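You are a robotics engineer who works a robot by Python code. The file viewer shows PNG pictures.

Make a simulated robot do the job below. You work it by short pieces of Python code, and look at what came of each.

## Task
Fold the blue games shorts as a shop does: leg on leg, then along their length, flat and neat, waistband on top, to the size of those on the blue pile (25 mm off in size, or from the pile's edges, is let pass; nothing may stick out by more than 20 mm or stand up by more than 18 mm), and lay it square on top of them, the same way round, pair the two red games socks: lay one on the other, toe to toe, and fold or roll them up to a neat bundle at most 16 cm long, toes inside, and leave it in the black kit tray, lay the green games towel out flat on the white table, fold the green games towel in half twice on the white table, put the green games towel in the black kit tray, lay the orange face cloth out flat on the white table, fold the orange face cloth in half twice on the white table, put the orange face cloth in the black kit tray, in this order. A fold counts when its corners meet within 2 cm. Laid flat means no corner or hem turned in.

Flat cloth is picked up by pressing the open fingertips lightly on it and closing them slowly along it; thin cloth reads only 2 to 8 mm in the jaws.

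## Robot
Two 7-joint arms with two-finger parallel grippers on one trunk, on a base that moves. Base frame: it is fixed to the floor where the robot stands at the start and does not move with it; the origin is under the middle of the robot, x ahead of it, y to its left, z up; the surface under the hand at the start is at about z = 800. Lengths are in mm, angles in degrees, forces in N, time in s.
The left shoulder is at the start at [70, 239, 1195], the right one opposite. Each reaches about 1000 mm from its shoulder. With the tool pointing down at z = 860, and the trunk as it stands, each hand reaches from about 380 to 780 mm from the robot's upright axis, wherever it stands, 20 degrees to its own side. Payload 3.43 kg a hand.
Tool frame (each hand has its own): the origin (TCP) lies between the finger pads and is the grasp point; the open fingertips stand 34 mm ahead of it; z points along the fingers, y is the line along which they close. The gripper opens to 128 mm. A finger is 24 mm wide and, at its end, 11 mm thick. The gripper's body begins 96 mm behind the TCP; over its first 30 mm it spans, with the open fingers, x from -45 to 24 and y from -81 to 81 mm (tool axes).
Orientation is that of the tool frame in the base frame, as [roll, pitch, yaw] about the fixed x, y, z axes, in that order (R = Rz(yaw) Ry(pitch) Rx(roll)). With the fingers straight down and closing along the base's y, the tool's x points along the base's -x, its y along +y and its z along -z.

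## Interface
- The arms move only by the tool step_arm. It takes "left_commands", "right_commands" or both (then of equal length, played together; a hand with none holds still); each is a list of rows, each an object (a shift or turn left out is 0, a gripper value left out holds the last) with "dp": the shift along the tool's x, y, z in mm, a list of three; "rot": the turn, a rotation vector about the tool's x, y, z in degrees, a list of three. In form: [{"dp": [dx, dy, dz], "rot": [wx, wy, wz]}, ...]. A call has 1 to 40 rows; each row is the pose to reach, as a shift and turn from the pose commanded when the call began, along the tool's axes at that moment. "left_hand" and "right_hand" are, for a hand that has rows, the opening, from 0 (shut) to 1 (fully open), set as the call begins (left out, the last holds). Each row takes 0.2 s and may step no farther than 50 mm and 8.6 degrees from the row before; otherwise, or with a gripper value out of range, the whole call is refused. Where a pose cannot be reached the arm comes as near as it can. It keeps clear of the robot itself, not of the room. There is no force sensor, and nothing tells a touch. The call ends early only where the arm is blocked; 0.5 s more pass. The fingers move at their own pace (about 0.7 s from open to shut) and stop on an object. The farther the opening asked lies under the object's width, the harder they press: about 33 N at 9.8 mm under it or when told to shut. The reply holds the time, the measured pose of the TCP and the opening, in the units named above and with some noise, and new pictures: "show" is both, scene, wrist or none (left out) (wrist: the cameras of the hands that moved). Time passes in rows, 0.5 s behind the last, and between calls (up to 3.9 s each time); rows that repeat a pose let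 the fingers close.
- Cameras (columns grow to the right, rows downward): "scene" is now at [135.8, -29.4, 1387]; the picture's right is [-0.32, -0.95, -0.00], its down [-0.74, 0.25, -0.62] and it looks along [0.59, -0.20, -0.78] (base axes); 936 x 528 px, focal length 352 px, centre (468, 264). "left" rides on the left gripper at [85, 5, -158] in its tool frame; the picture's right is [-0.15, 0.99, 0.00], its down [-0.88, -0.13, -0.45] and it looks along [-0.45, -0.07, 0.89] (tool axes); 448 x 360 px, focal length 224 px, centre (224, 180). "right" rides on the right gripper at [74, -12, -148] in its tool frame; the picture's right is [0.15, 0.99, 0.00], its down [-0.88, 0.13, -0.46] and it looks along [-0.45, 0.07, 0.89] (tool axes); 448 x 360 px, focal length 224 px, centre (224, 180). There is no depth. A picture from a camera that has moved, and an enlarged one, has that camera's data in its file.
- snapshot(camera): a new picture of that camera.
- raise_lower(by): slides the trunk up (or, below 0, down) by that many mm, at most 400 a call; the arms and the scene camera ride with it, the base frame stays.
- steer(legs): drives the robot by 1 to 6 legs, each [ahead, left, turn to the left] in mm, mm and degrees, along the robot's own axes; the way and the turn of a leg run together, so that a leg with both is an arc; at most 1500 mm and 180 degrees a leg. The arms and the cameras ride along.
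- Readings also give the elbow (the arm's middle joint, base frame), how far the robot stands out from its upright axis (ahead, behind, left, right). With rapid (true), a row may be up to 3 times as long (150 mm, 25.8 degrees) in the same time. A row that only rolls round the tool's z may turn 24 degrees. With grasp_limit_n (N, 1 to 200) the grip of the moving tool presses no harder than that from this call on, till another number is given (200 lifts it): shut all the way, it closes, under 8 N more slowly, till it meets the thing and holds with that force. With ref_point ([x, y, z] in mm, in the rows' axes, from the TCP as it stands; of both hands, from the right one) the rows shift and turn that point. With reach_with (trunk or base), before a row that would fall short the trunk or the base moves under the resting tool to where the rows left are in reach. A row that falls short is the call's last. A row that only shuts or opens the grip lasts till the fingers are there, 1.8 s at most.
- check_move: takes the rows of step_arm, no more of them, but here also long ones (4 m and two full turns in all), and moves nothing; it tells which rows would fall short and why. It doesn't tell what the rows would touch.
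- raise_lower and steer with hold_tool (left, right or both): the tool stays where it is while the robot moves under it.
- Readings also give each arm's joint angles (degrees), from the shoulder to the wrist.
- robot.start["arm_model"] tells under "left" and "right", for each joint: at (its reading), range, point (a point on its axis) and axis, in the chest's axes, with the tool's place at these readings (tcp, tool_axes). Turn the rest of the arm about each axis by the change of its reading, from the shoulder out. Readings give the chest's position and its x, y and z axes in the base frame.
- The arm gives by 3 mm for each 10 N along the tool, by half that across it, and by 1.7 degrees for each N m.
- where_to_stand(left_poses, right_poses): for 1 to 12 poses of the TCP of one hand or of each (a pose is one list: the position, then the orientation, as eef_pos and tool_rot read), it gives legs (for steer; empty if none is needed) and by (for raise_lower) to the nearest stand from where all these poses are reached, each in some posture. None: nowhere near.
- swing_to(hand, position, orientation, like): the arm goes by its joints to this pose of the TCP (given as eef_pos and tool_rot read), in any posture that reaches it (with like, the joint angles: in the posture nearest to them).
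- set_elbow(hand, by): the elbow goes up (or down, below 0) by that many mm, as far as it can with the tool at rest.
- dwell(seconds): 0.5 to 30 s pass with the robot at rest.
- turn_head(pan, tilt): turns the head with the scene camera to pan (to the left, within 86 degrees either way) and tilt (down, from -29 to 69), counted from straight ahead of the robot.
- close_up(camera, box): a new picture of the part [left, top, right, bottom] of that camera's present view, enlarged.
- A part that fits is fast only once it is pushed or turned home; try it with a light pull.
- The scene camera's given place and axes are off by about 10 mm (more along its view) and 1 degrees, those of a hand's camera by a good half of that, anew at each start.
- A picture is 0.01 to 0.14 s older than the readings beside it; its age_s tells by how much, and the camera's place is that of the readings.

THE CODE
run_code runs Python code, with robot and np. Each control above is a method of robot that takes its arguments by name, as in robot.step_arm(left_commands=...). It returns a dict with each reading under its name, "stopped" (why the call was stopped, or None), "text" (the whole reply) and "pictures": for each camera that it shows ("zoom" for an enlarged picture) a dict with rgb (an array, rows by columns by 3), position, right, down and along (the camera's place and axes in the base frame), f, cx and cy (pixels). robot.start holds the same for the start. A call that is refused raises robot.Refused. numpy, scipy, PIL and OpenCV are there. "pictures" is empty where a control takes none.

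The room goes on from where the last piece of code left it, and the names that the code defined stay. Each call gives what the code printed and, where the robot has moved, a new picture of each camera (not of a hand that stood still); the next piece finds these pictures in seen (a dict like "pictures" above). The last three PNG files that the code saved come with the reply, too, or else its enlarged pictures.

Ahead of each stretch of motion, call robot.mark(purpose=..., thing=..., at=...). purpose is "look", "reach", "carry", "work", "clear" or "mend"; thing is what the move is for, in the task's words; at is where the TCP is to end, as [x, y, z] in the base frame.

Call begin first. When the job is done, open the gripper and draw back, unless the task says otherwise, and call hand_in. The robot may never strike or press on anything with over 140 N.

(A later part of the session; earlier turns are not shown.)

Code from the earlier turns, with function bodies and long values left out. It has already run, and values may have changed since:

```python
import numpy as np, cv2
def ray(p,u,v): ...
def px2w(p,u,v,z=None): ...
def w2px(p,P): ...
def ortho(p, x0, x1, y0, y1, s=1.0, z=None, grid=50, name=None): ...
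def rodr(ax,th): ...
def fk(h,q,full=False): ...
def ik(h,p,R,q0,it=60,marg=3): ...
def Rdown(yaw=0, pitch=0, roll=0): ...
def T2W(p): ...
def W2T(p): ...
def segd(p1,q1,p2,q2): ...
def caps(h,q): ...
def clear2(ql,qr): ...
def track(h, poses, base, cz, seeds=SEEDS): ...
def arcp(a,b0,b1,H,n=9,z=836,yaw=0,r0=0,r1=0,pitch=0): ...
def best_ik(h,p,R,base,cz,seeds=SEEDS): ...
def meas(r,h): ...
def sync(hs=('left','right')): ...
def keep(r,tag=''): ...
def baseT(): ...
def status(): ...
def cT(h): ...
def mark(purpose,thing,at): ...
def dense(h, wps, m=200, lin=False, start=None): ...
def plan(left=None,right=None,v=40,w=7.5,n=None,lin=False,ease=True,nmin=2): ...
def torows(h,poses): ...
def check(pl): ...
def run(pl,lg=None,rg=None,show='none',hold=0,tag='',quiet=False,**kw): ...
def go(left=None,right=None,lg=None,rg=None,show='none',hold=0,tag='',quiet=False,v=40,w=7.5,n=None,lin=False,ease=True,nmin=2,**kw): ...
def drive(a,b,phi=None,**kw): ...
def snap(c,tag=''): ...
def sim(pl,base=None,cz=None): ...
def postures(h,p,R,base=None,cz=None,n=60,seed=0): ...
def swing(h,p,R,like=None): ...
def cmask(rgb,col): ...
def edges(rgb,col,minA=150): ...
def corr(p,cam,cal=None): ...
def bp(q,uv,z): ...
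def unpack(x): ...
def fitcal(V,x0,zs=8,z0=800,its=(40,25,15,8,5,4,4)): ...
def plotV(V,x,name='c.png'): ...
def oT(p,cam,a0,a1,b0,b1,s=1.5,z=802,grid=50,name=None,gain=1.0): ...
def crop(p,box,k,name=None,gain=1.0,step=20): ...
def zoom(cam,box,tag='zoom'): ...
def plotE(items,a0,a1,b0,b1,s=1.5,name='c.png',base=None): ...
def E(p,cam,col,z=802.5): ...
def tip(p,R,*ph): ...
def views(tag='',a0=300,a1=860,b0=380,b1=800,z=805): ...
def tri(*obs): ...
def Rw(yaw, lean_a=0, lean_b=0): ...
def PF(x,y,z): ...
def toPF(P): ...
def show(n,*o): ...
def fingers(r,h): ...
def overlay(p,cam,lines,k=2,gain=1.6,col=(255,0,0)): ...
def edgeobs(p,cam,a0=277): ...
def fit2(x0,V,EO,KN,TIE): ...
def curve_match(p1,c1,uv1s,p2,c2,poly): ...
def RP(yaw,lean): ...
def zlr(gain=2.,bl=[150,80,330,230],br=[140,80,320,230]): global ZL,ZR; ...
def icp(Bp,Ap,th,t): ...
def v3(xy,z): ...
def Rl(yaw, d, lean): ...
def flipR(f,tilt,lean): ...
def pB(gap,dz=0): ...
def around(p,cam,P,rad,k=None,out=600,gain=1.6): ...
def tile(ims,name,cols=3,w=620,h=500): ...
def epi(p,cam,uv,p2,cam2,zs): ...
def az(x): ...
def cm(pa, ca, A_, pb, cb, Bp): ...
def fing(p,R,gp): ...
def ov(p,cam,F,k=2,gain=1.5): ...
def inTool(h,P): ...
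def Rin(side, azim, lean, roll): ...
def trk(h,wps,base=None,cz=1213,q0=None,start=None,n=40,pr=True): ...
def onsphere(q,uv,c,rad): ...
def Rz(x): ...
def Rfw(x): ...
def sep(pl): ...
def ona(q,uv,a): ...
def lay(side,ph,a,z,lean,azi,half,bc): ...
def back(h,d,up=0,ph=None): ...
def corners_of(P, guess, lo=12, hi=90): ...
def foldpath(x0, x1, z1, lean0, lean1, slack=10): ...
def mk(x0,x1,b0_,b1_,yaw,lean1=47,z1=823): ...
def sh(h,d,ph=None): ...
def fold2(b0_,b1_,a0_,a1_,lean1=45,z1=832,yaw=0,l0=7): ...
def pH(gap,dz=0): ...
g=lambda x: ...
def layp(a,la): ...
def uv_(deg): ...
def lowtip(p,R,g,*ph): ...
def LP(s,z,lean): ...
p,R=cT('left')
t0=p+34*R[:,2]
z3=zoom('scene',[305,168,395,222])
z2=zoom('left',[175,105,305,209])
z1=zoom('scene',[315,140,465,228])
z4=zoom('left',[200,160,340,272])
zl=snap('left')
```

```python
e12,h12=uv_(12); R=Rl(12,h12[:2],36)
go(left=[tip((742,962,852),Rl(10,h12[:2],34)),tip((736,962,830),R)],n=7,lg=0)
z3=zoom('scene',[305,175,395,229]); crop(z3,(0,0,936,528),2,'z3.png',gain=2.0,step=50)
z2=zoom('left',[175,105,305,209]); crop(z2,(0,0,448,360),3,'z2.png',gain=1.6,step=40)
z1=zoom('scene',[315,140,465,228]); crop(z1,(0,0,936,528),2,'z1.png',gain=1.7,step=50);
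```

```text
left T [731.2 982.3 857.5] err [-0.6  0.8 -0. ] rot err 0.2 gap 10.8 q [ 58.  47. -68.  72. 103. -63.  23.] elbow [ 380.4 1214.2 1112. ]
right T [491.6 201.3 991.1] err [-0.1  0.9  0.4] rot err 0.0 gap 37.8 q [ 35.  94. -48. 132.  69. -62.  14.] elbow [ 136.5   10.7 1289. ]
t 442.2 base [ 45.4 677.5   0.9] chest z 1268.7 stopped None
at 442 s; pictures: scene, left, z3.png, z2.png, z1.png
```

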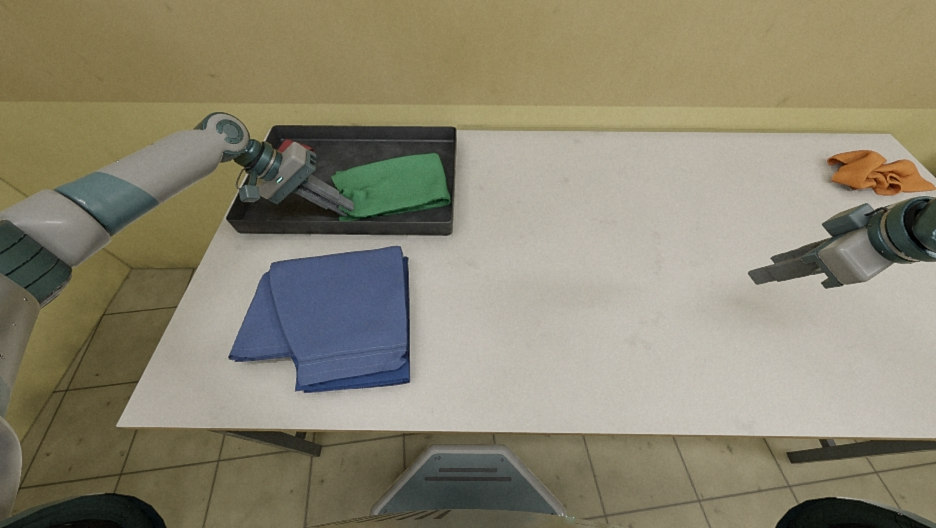

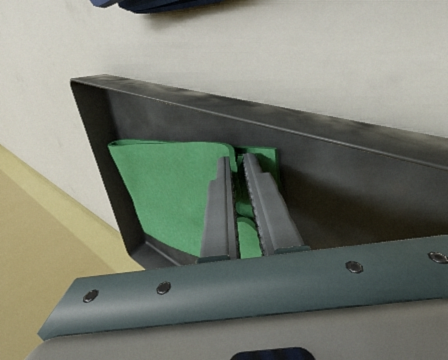

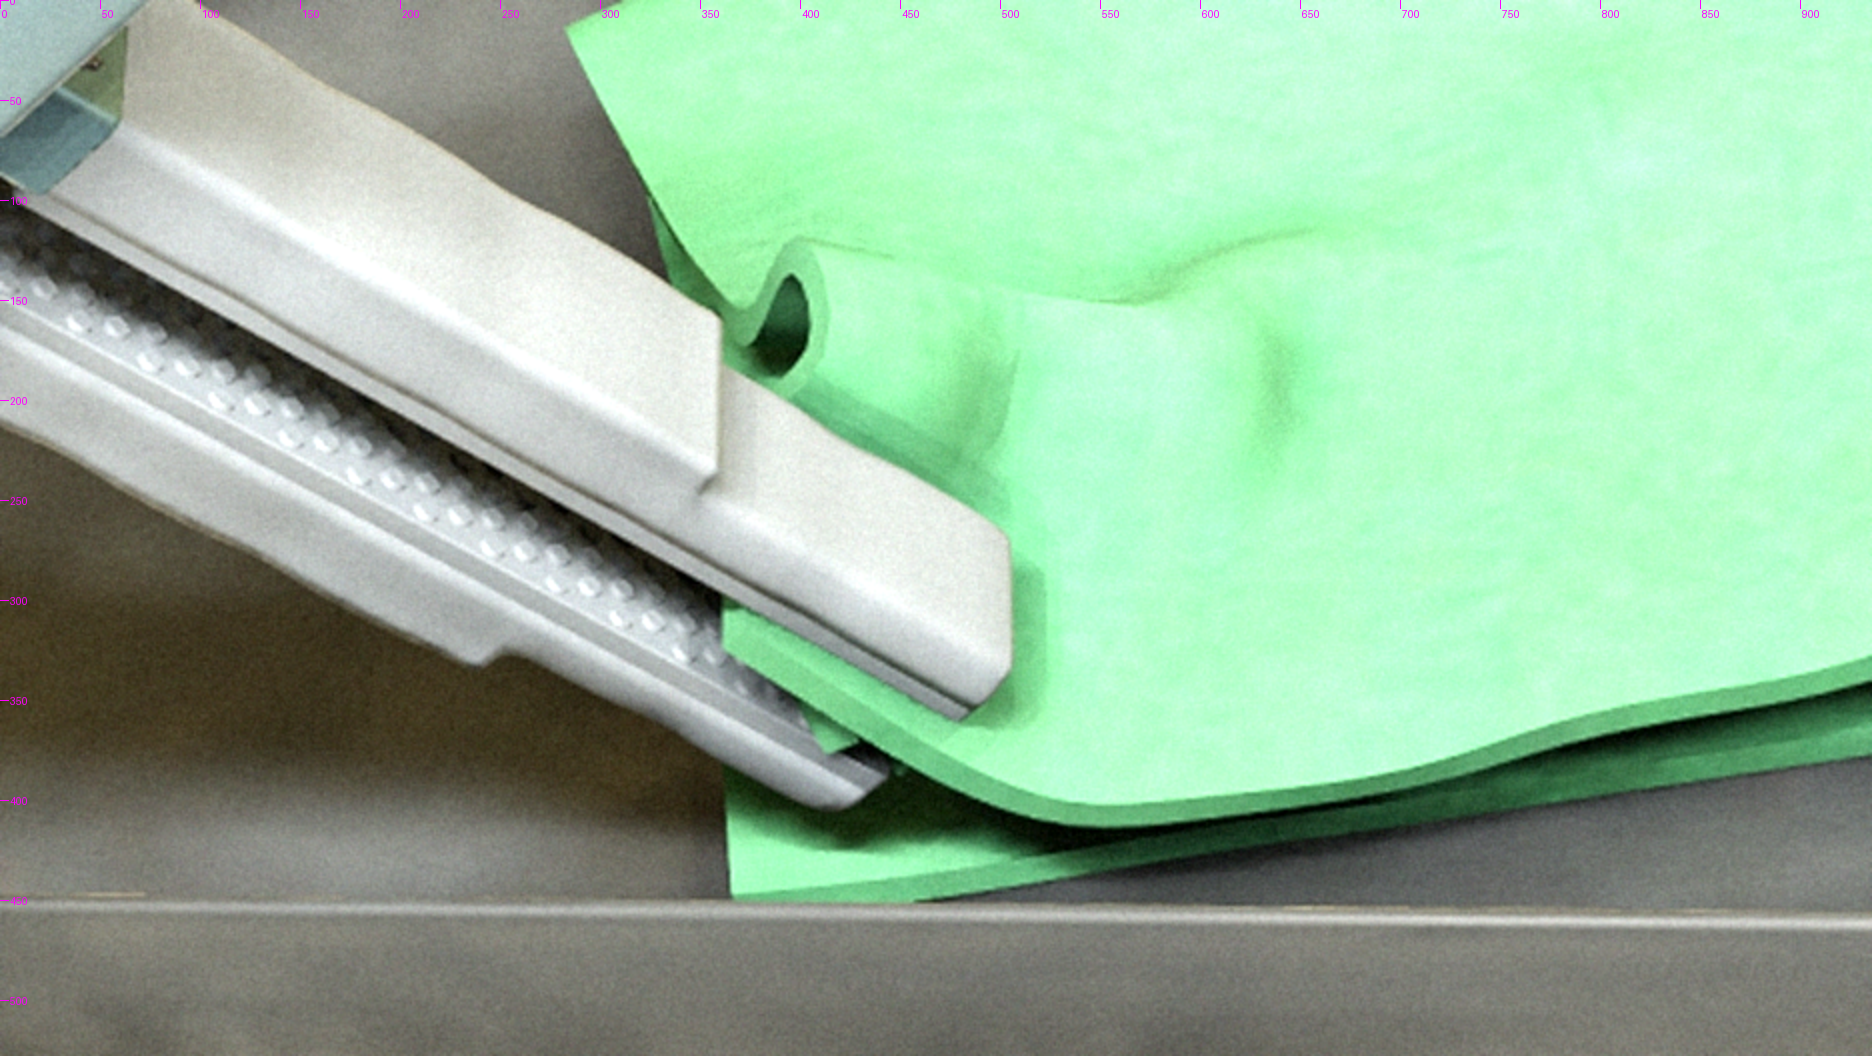

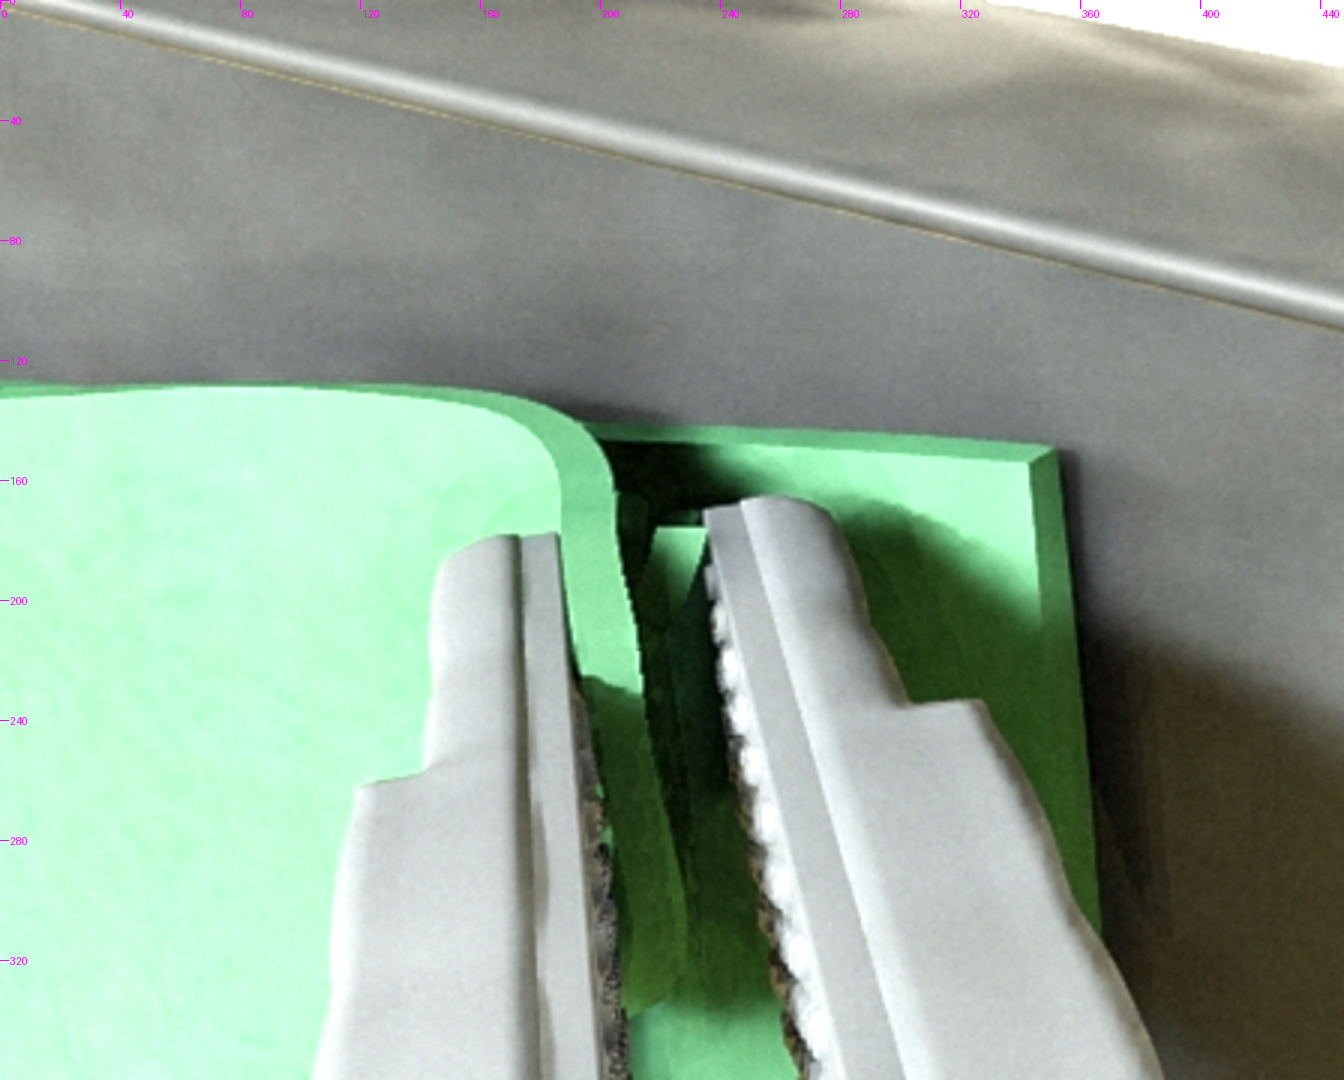

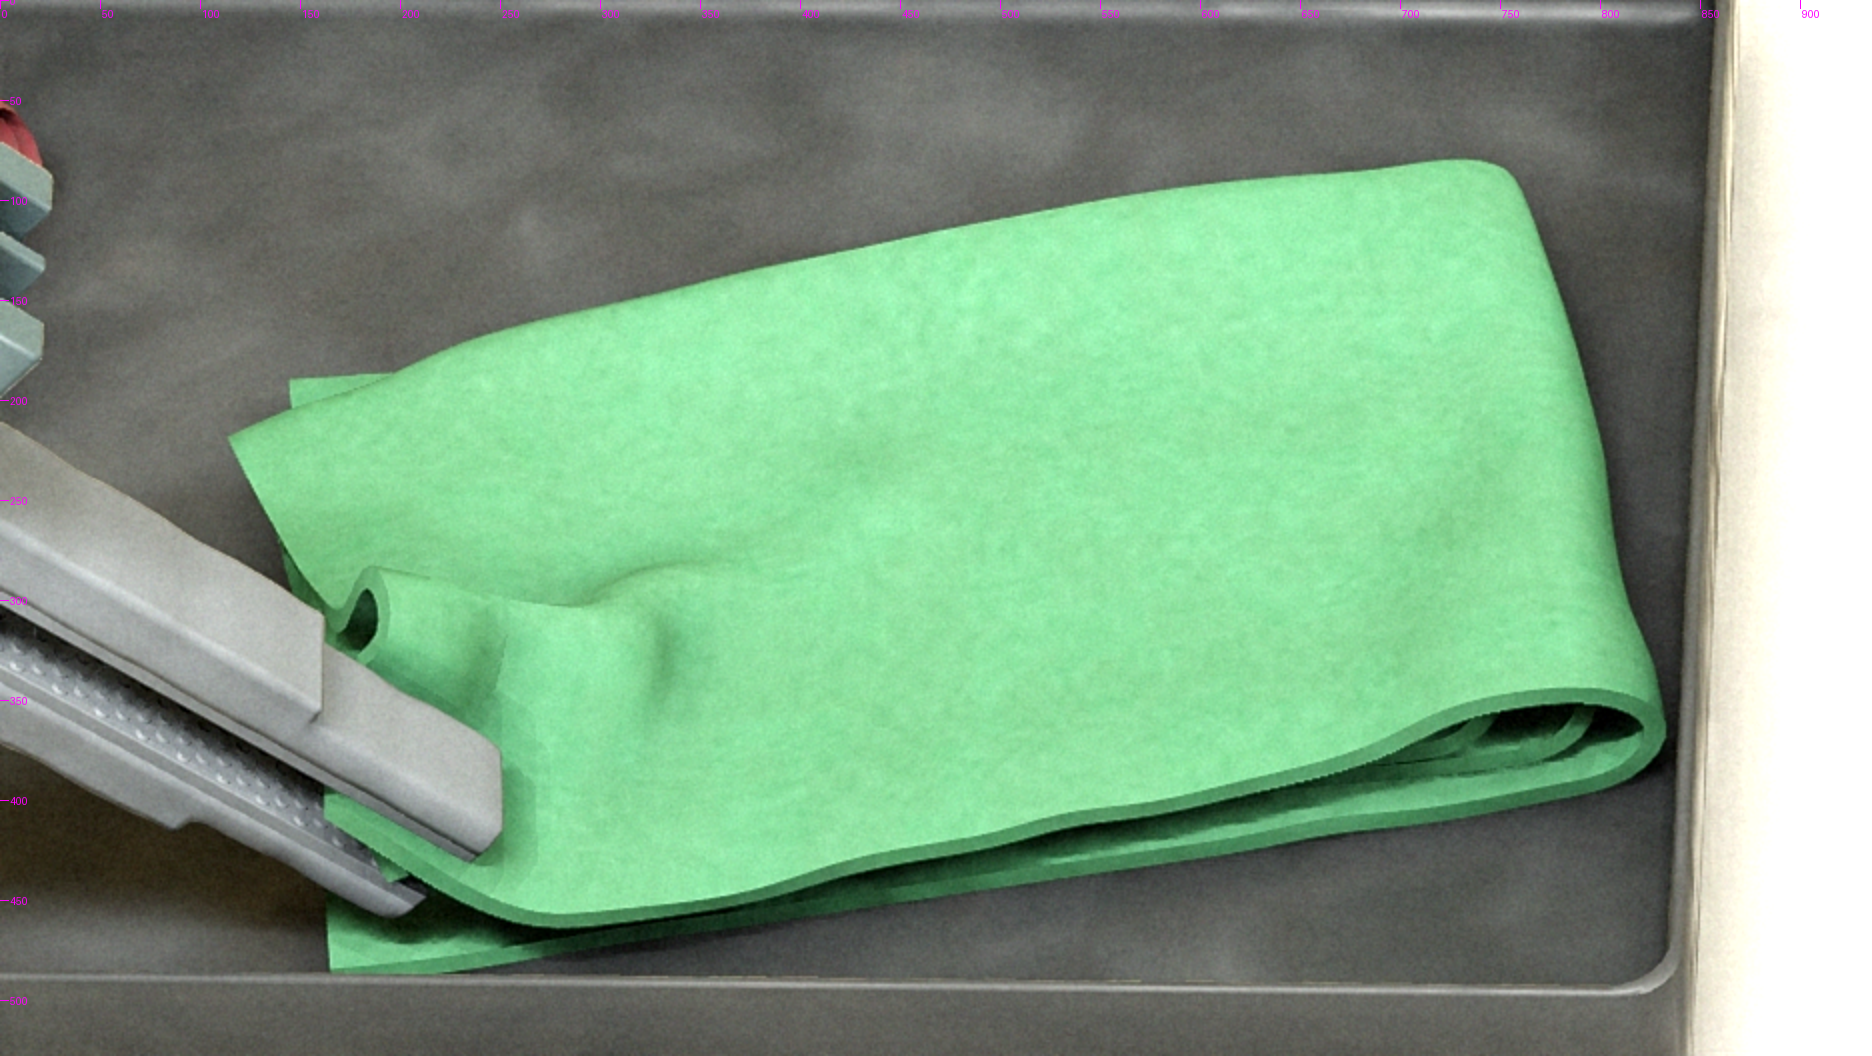

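```python
print(tri((z3,'scene',(366,447)),(z2,'left',(343,154))))
p,R=cT('left')
go(left=[(p-6*R[:,2]+[0,0,0],R,0.25),(p-22*R[:,2]-[0,0,6]+8*(-h12),R,0.6),(p-50*R[:,2]+14*(-h12)+[6,0,0],R,1.0)],n=9,lg=30)
z3=zoom('scene',[305,175,395,229]); crop(z3,(0,0,936,528),2,'z3.png',gain=2.0,step=50)
z2=zoom('left',[165,115,315,235]); crop(z2,(0,0,448,360),3,'z2.png',gain=1.6,step=40)
z1=zoom('scene',[315,140,465,228]); crop(z1,(0,0,936,528),2,'z1.png',gain=1.7,step=50);
```

```text
(array([717.5, 987.8, 812.1]), np.float64(0.38883244918598553))
left T [ 728.  1024.3  898.1] err [-0.8  0.4  0.1] rot err 0.1 gap 29.7 q [ 60.  51. -66.  73. 106. -68.  22.] elbow [ 368.3 1233.9 1132. ]
right T [491.7 201.3 991.1] err [-0.   1.   0.4] rot err 0.0 gap 37.8 q [ 35.  94. -48. 132.  69. -62.  14.] elbow [ 136.5   10.7 1289. ]
t 444.8 base [ 45.4 677.5   0.9] chest z 1268.6 stopped None
at 445 s; pictures: scene, left, z3.png, z2.png, z1.png
```

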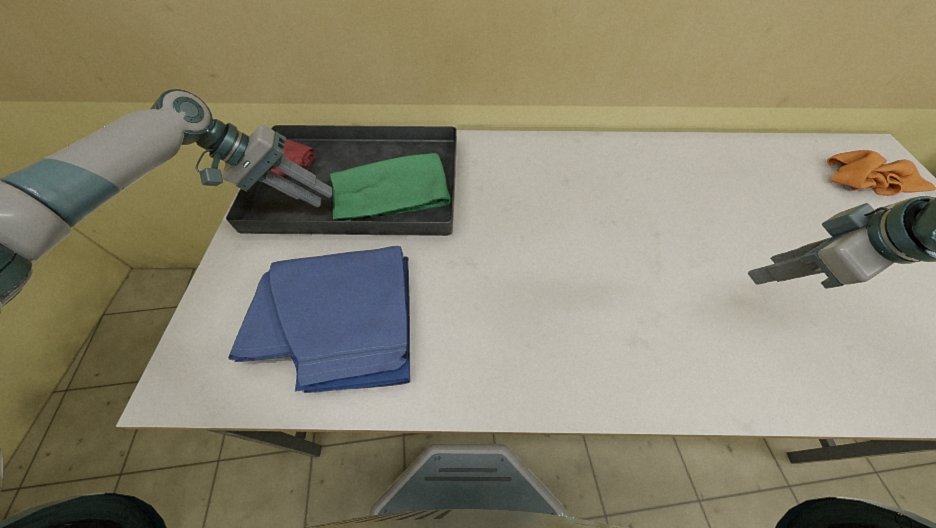

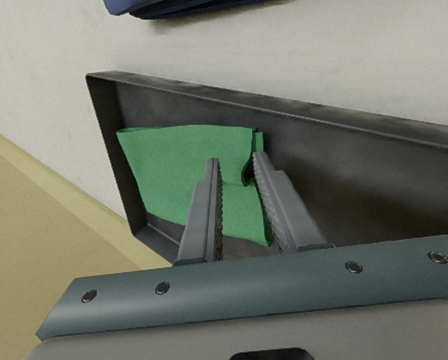

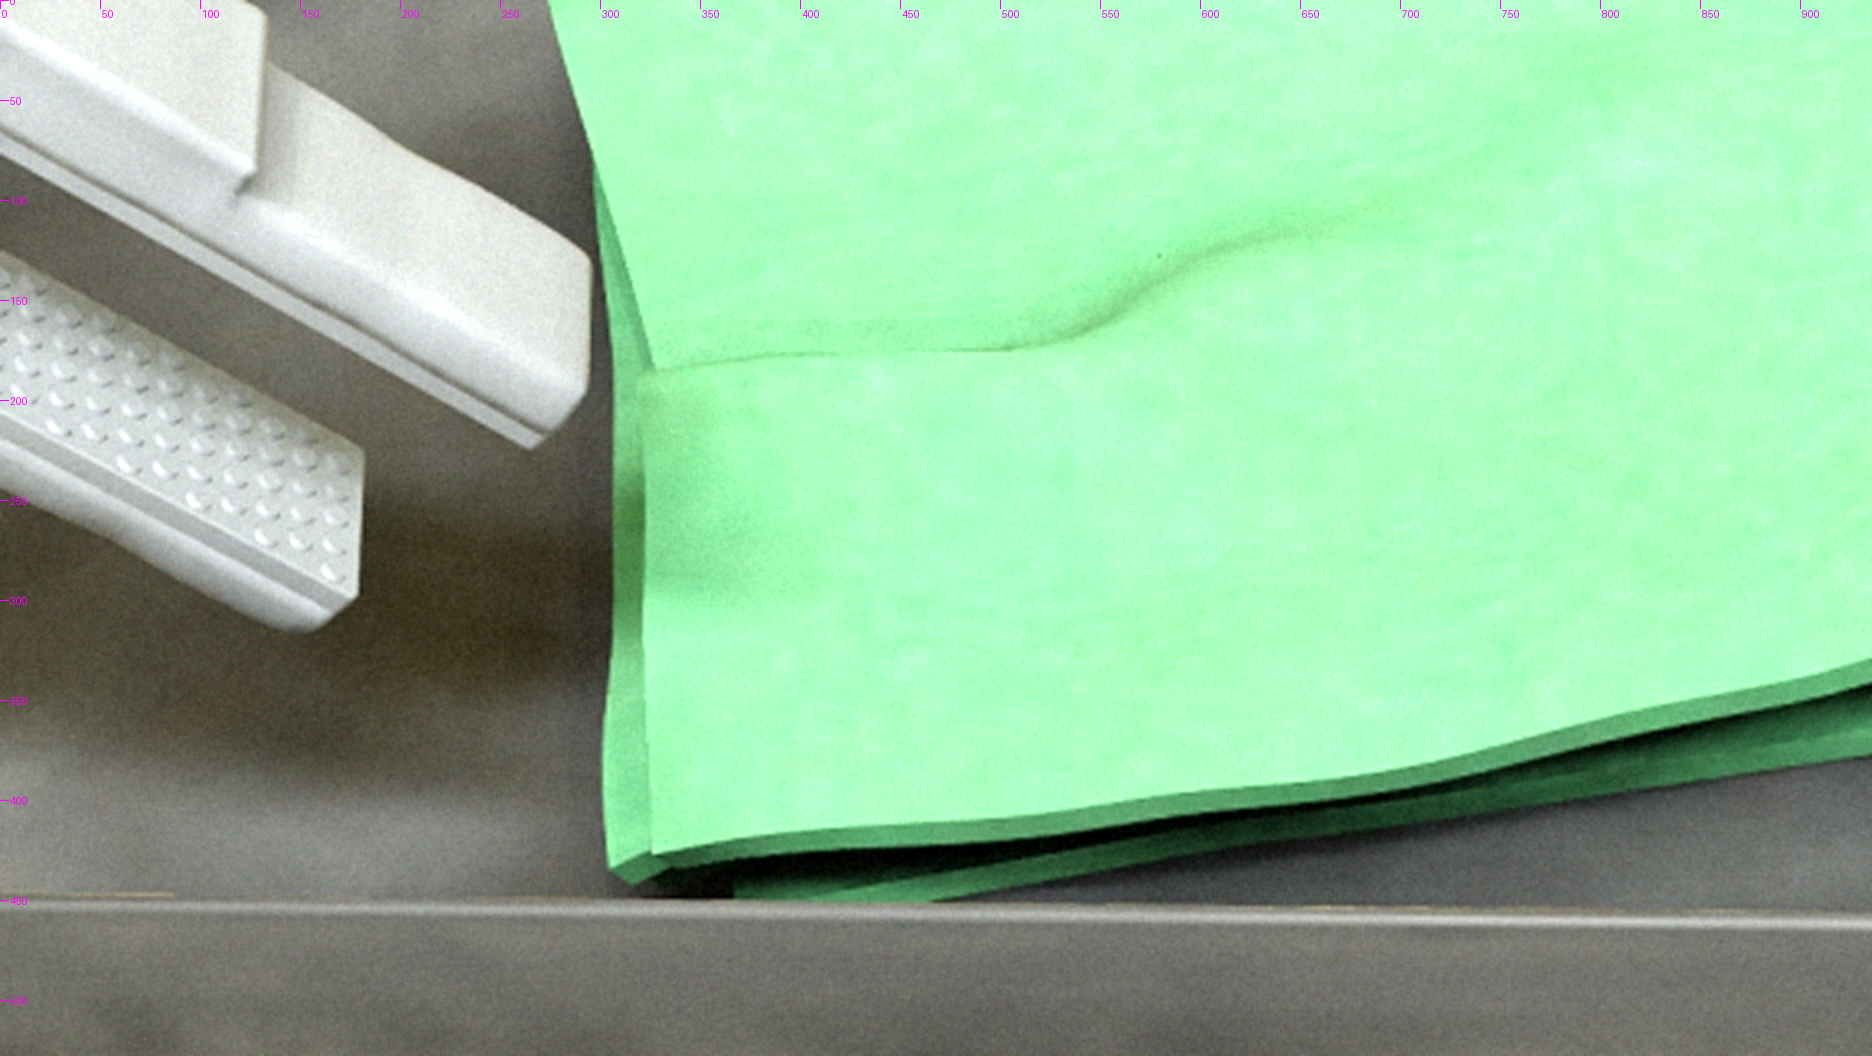

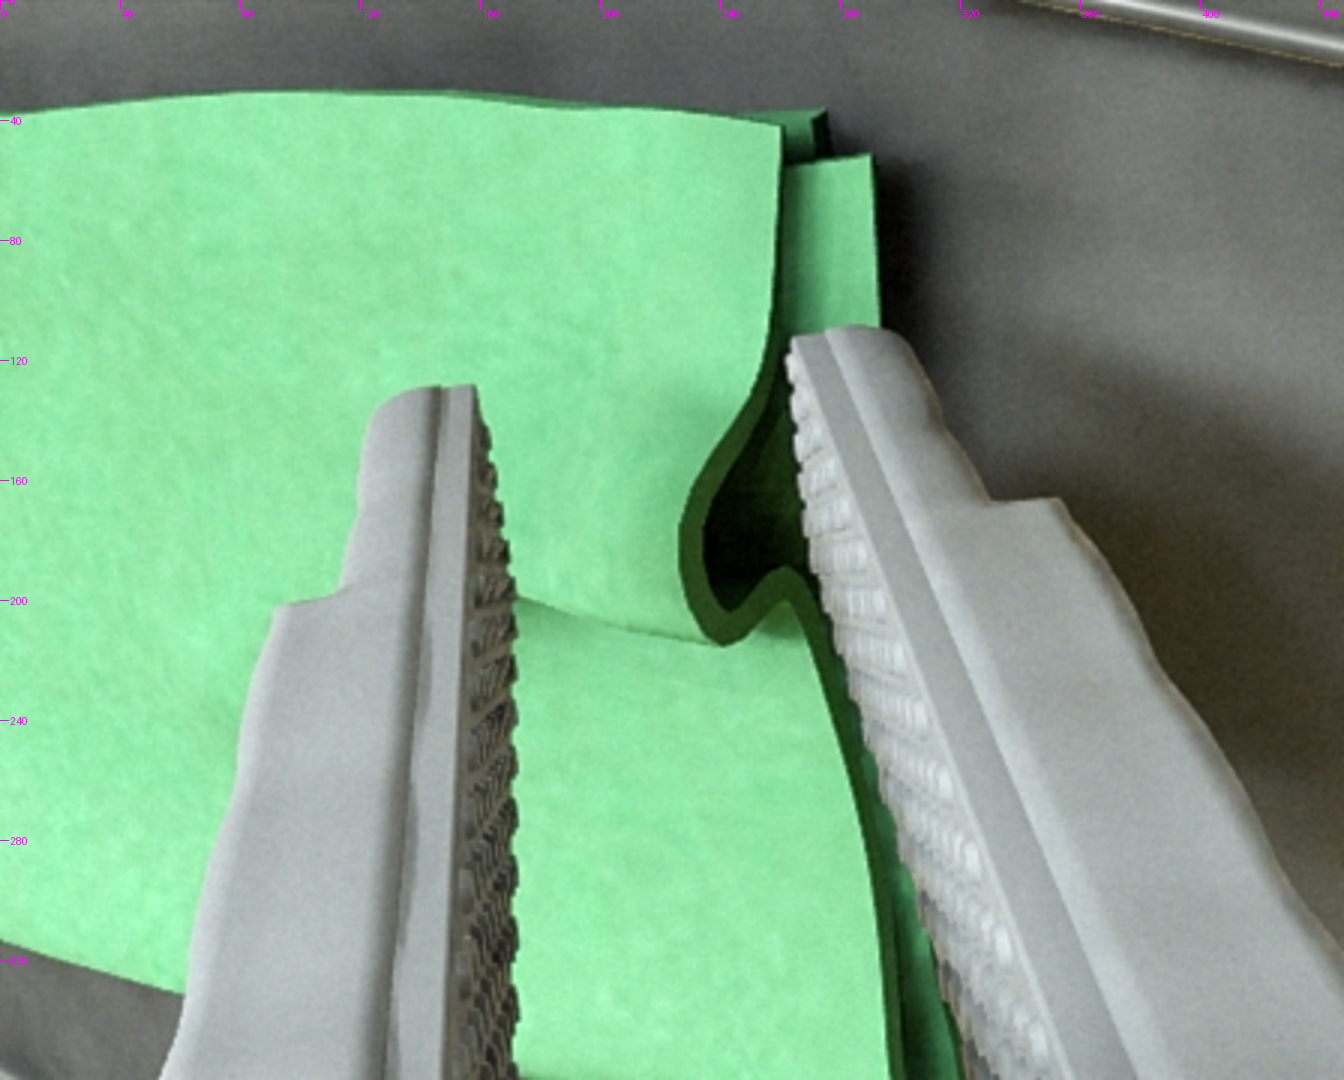

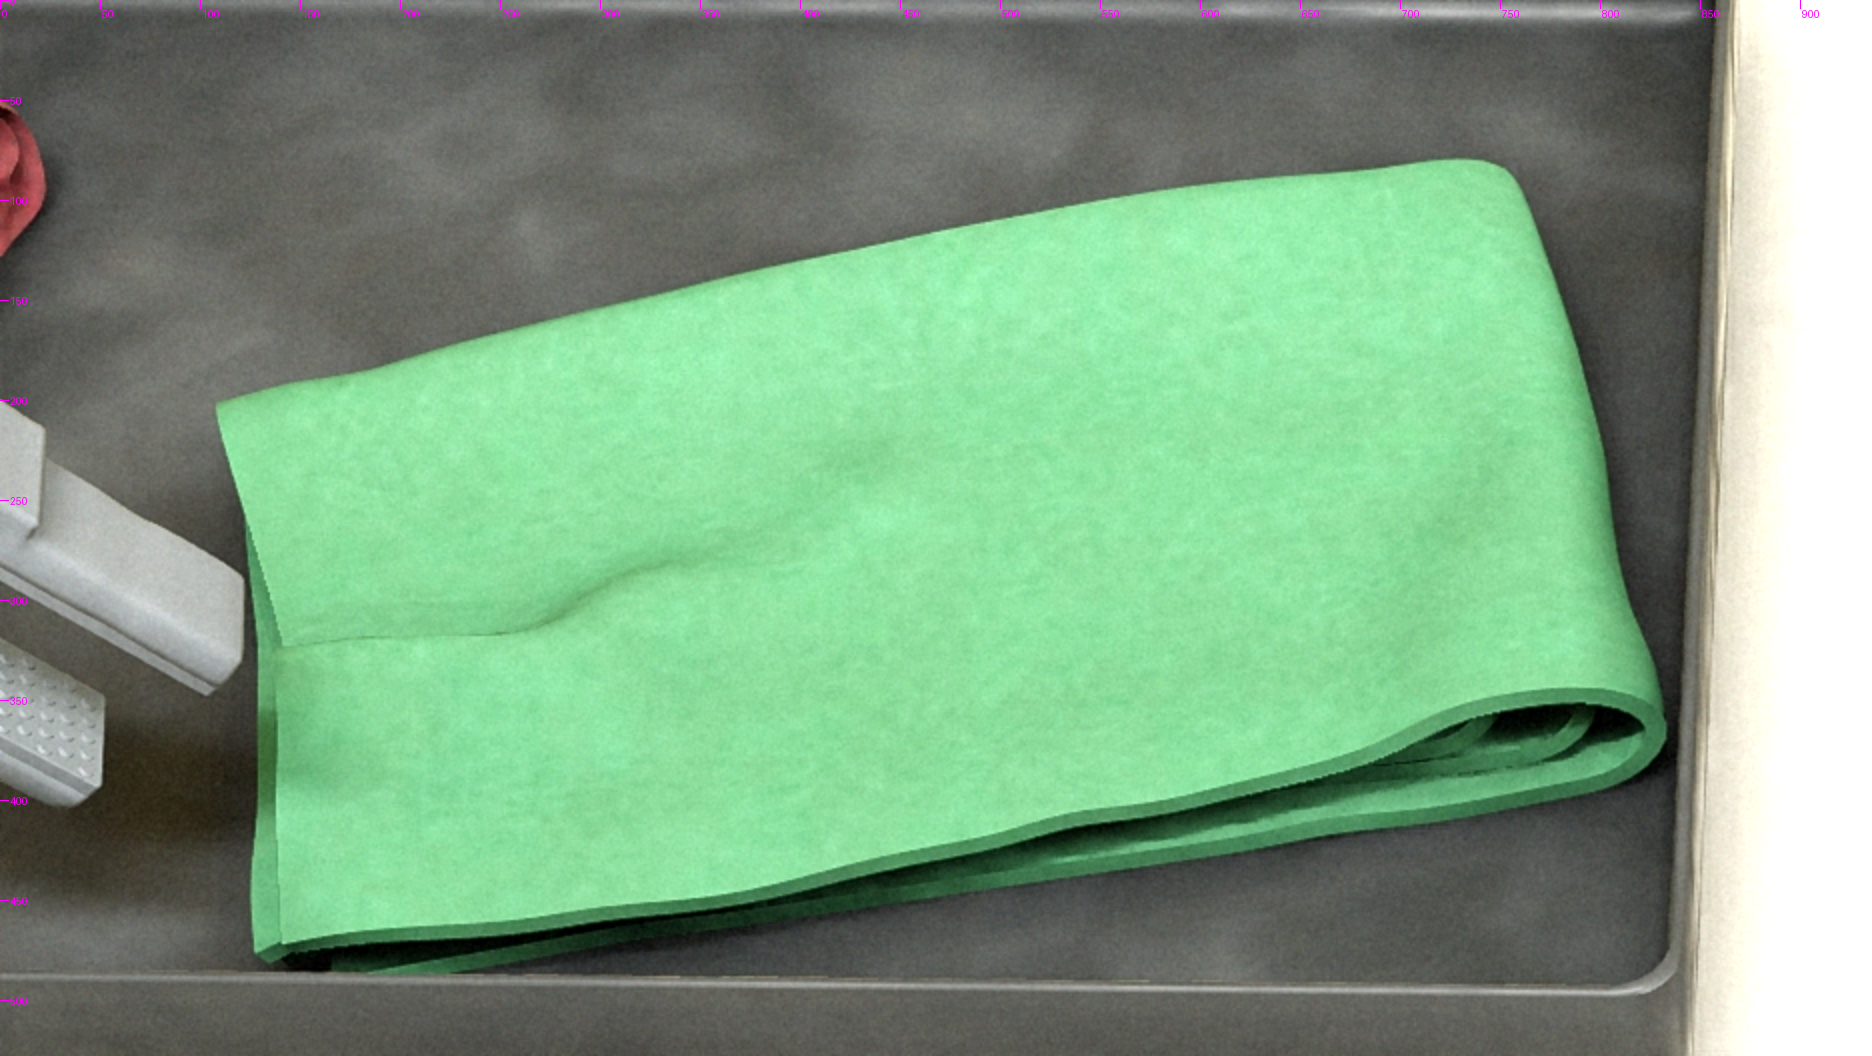

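```python
for nm,u1,u2 in [('third up',(304,433),(290,52)),('top up',(326,426),(260,42)),('bottom up',(366,447),(270.5,40)),('pleat',(320,187),(238,213))]:
    X,e=tri((z3,'scene',u1),(z2,'left',u2)); print(nm,X.round(1),round(e,1))
z4=zoom('left',[225,195,300,255]); crop(z4,(0,0,448,360),3,'z2.png',gain=2.0,step=40)
for z in (825,835,845): print(bp(corr(z1,'scene'),np.array([[108,202],[200,178],[300,152],[450,120]],float),z).round(0).tolist())
```

```text
third up [ 716.6 1000.6  818. ] 0.4
top up [712.8 992.2 825.1] 0.3
bottom up [717.8 988.6 810.8] 1.1
pleat [ 770.  1000.3  845. ] 0.3
[[861.0, 1040.0, 825.0], [876.0, 1004.0, 825.0], [893.0, 965.0, 825.0], [915.0, 903.0, 825.0]]
[[850.0, 1034.0, 835.0], [865.0, 999.0, 835.0], [882.0, 960.0, 835.0], [903.0, 900.0, 835.0]]
[[839.0, 1028.0, 845.0], [854.0, 994.0, 845.0], [870.0, 955.0, 845.0], [891.0, 896.0, 845.0]]
at 445 s; pictures: z2.png
```

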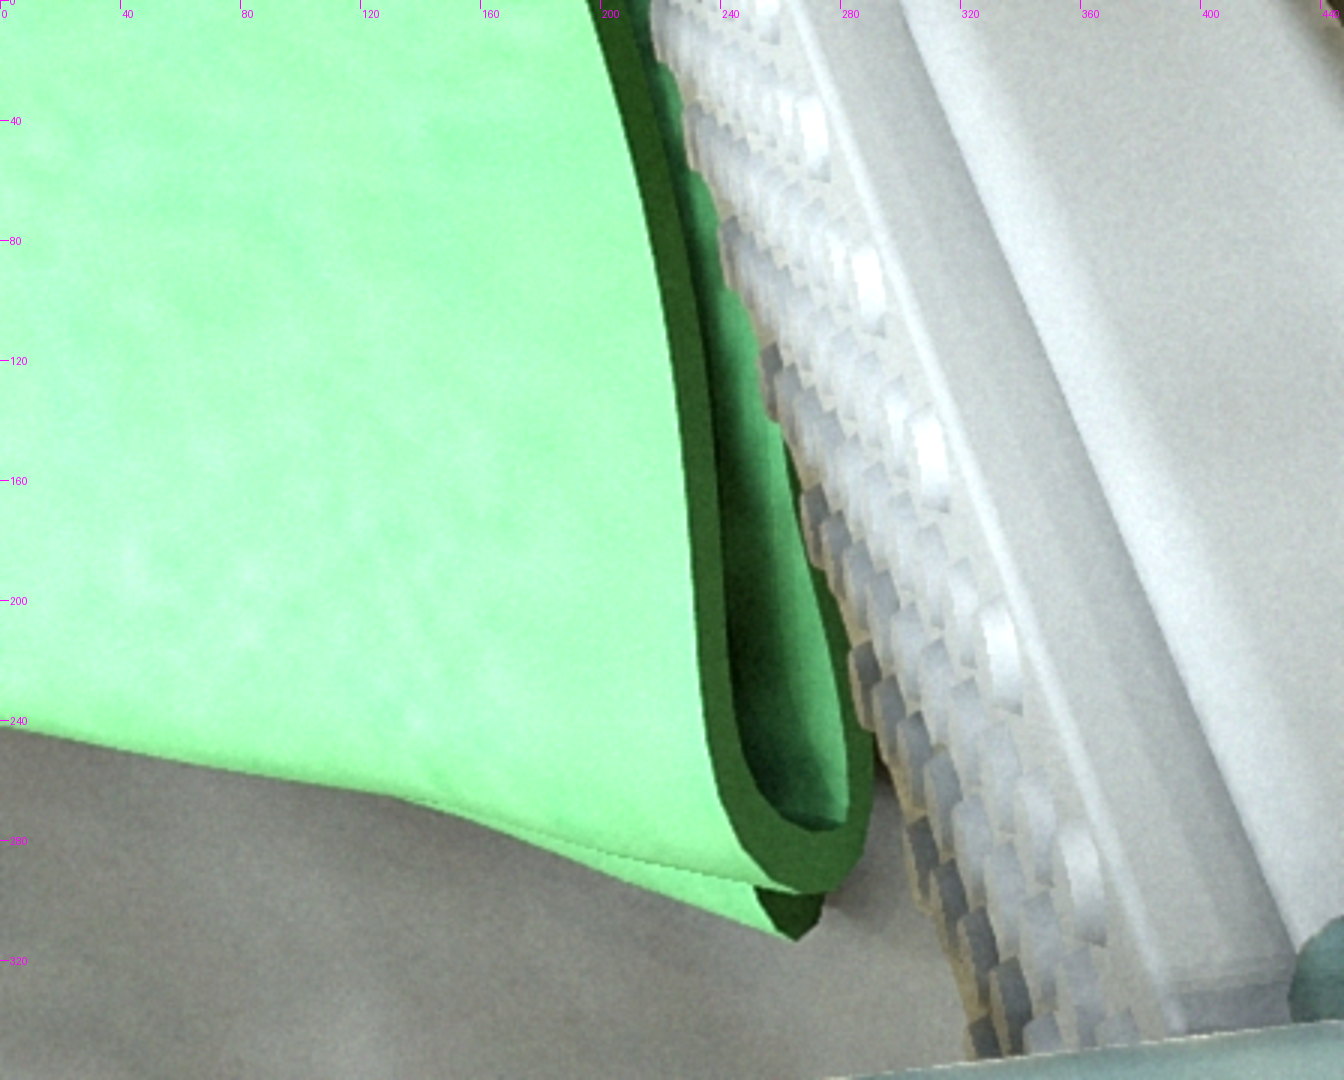

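```python
print(tri((z1,'scene',(108,202)),(z4,'left',(262,296))))
print(bp(corr(z4,'left'),np.array([[266,313]],float),812).round(0))
# end edge of the top layer in both views
pts=np.array([[211,5],[222,80],[229,160],[234,235],[243,272]],float)
poly=np.array([[141,322],[133,290],[122,255],[113,222],[108,202]],float)
print(cm(z4,'left',pts,z1,'scene',poly))
```

```text
(array([ 852.2, 1035.2,  832.2]), np.float64(0.278926533877472))
[[ 880. 1031.  812.]]
[211.   5.] [([792.0, 1011.0, 823.0], 0.7)]
[222.  80.] [([807.0, 1016.0, 825.0], 0.0)]
[229. 160.] [([822.0, 1022.0, 830.0], 0.0)]
[234. 235.] [([836.0, 1028.0, 835.0], 0.0)]
[243. 272.] [([844.0, 1031.0, 835.0], 0.0)]
None
at 445 s; pictures: none, as the robot has not moved
```

```python
R=Rw(14,6,-14); d_=np.array([0.955,0.296,0])
S0=np.array([816,1003,828.])
W=[tip((775,1005,872),Rw(13,3,-24)),tip(S0-4*d_+[0,0,16],R),tip(S0,R)]
W2=[tip(S0+36*d_+[0,0,-1],R)]
c_=check(plan(left=W+W2,v=20))
if 'every row' in c_['text']:
    mark('mend','green games towel',W2[-1][0])
    p1=plan(left=W,v=24)['left']
    p2=[tip(S0+s*d_+[0,0,-s/36],R) for s in (3,8,14,20,26,32,36)]
    run({'left':p1+p2},lg=0)
    z2=zoom('left',[165,90,315,260]); crop(z2,(0,0,448,360),3,'z2.png',gain=1.6,step=40)
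    z1=zoom('scene',[315,140,465,228]); crop(z1,(0,0,936,528),2,'z1.png',gain=1.7,step=50)
```

```text
every row is in reach
left T [ 846.6 1021.9  859.9] err [-0.2  0.   0.1] rot err 0.3 gap 0.0 q [ 72.  28. -76.  37.  89. -73.  19.] elbow [ 486.7 1094.1 1153. ]
right T [491.7 200.7 990.9] err [0.1 0.4 0.2] rot err 0.0 gap 37.8 q [ 35.  95. -48. 132.  70. -62.  14.] elbow [ 135.6   10.3 1289. ]
t 448.2 base [ 45.4 677.5   0.9] chest z 1267.6 stopped None
at 448 s; pictures: scene, left, z2.png, z1.png
```

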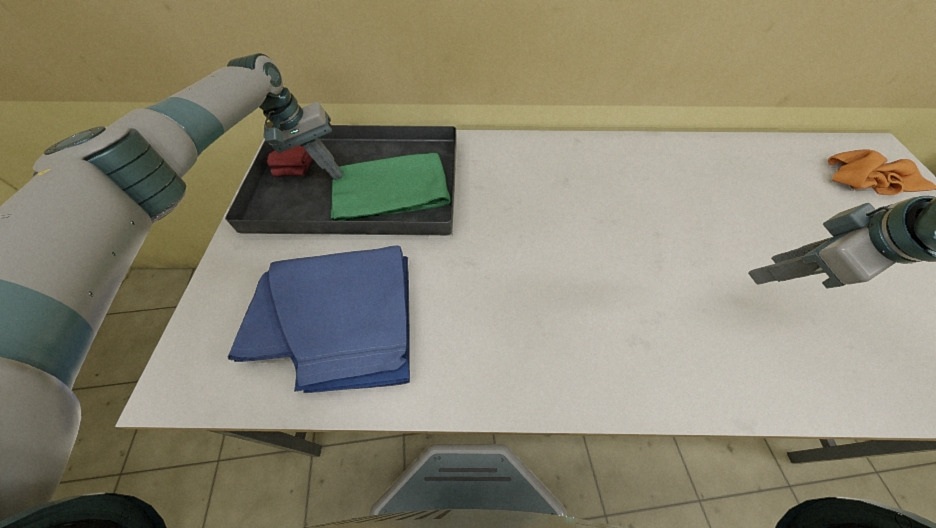

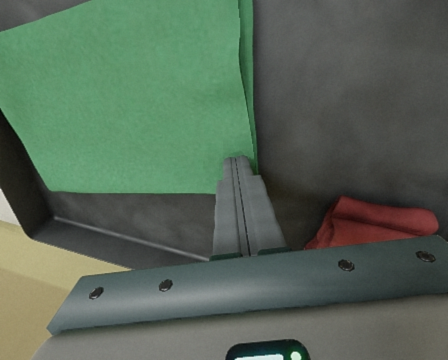

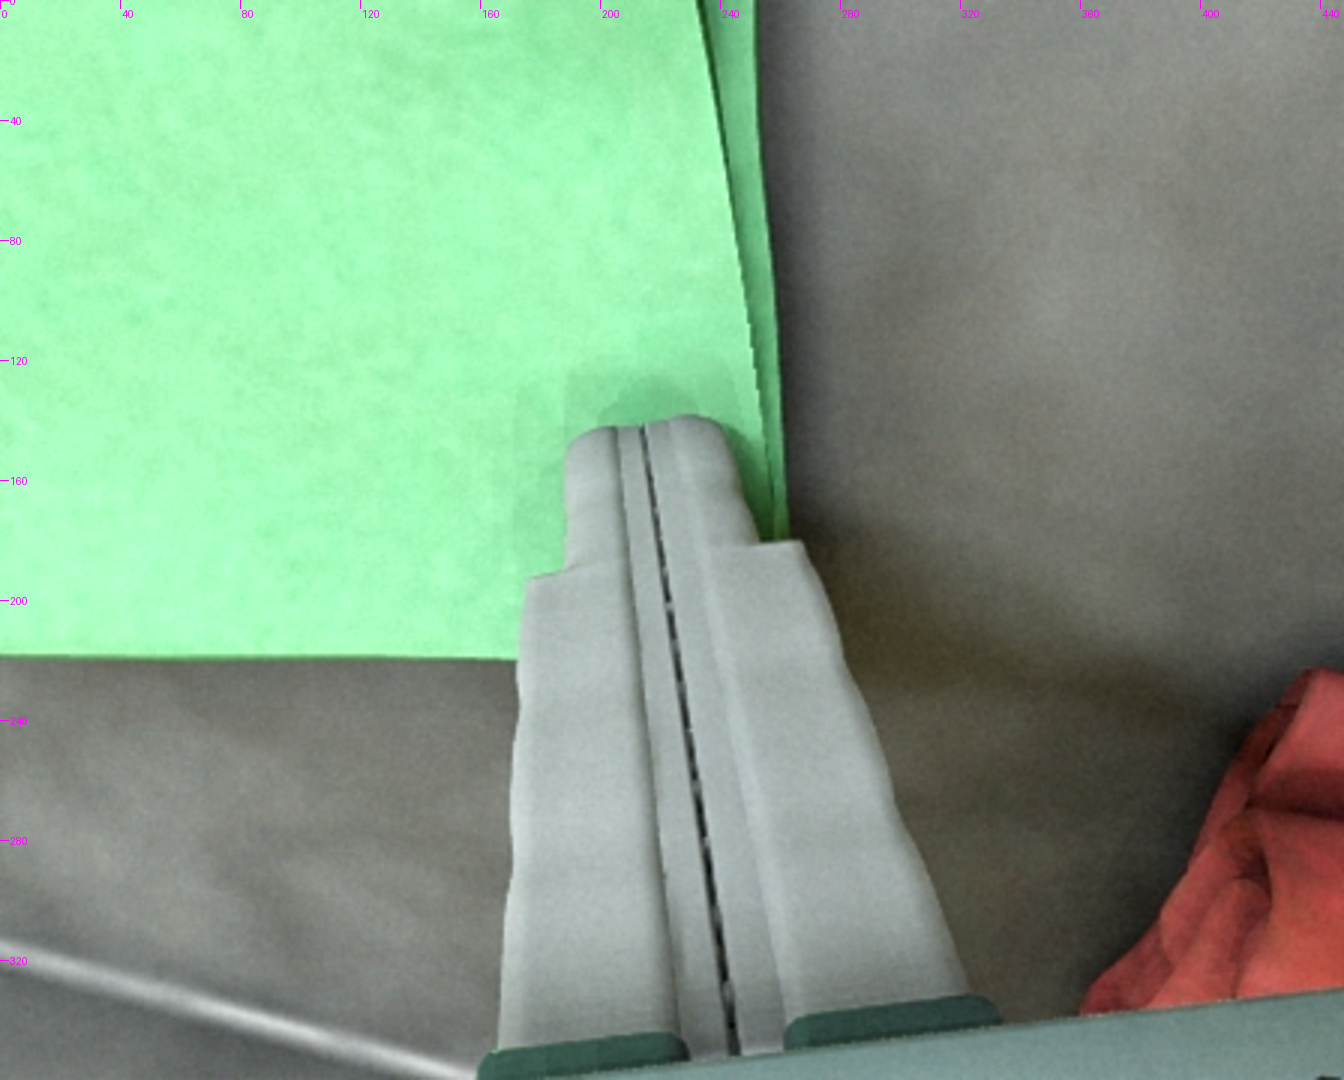

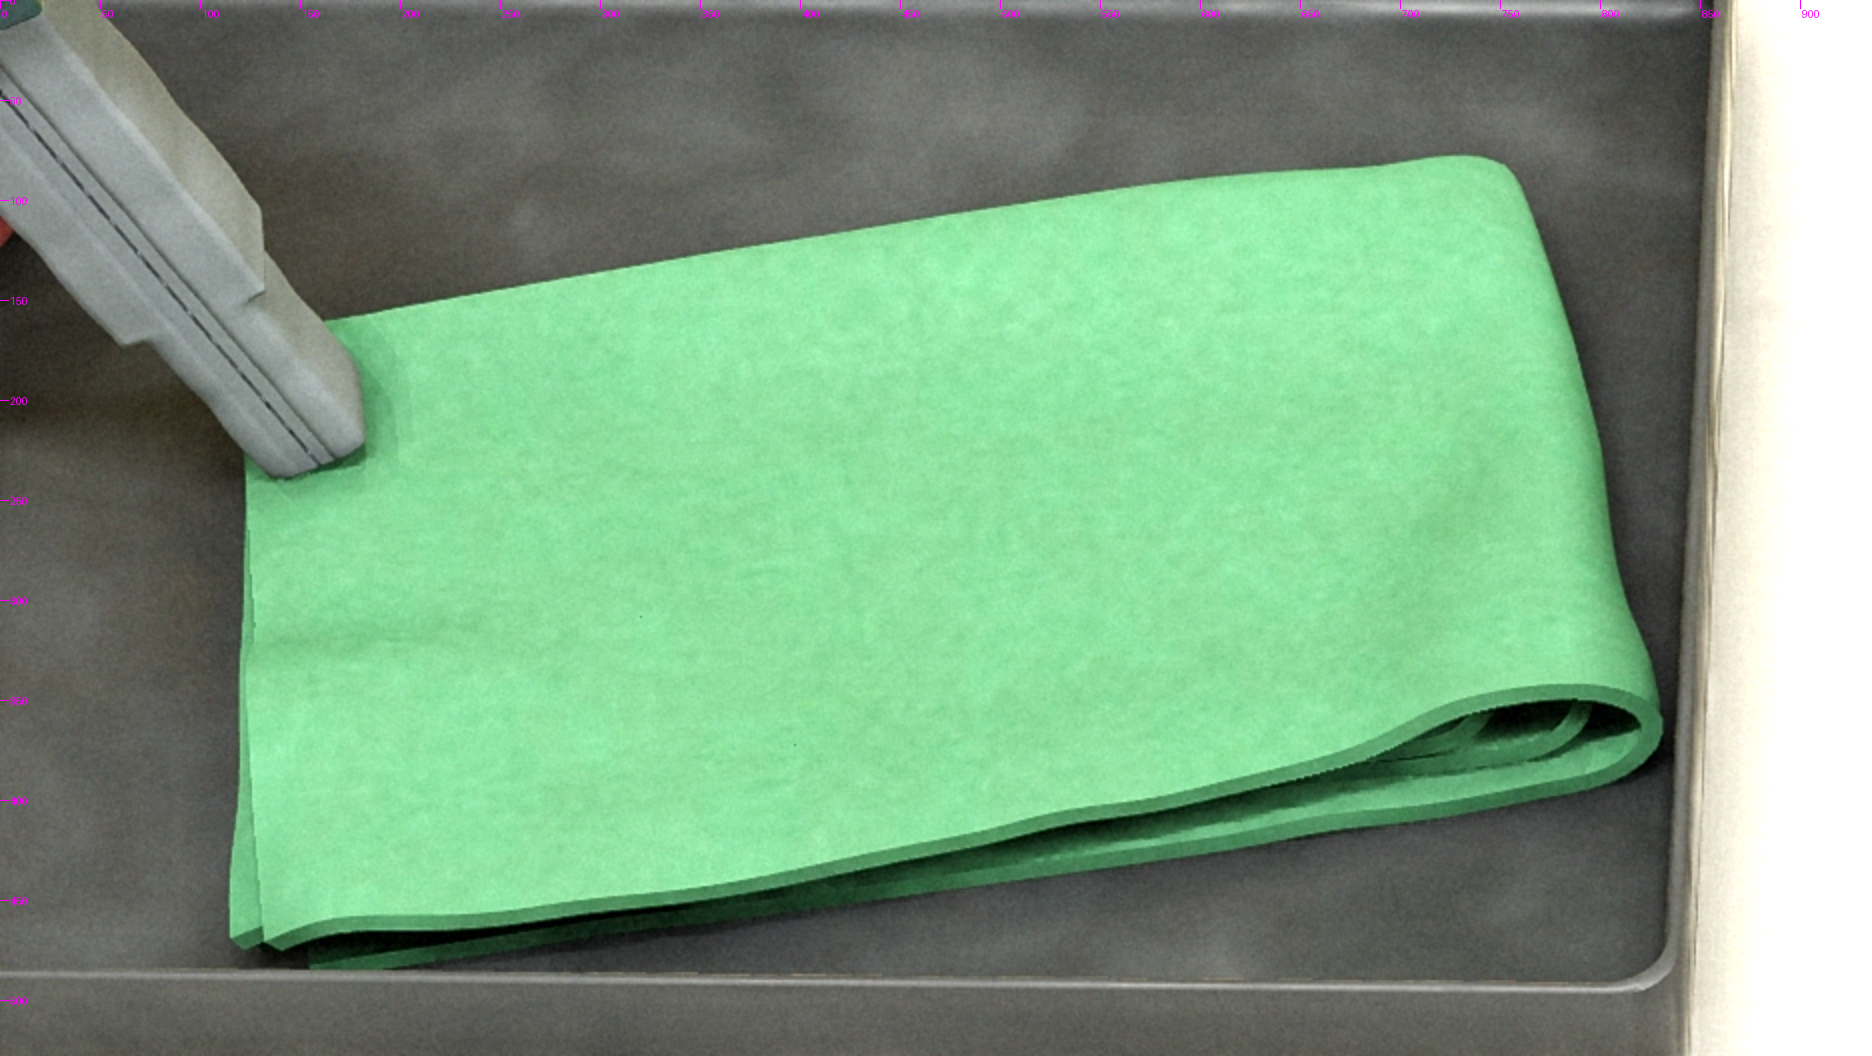

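```python
p,R=cT('left'); t0=p+34*R[:,2]
W=[tip(t0+[0,2,22],R),tip((820,1035,900),Rw(12,4,-20)),tip((770,1050,960),Rw(10,2,-22))]
mark('clear','green games towel',W[-1][0]); go(left=W,v=32,lg=42)
zl=snap('left'); crop(zl,(60,40,380,300),4,'z2.png',gain=1.5,step=20)
z1=zoom('scene',[315,140,465,228]); crop(z1,(0,0,936,528),2,'z1.png',gain=1.7,step=50);
```

```text
left T [ 768.6 1063.2  991.2] err [-0.2  0.5 -0.3] rot err 0.4 gap 41.9 q [ 76.  46. -71.  64.  98. -85.  25.] elbow [ 421.7 1207.4 1200. ]
right T [491.6 201.3 991.1] err [-0.1  0.9  0.4] rot err 0.0 gap 37.8 q [ 35.  94. -48. 132.  69. -62.  14.] elbow [ 136.5   10.7 1289. ]
t 450.1 base [ 45.4 677.5   0.9] chest z 1268.6 stopped None
at 450 s; pictures: scene, left, z2.png, z1.png
```

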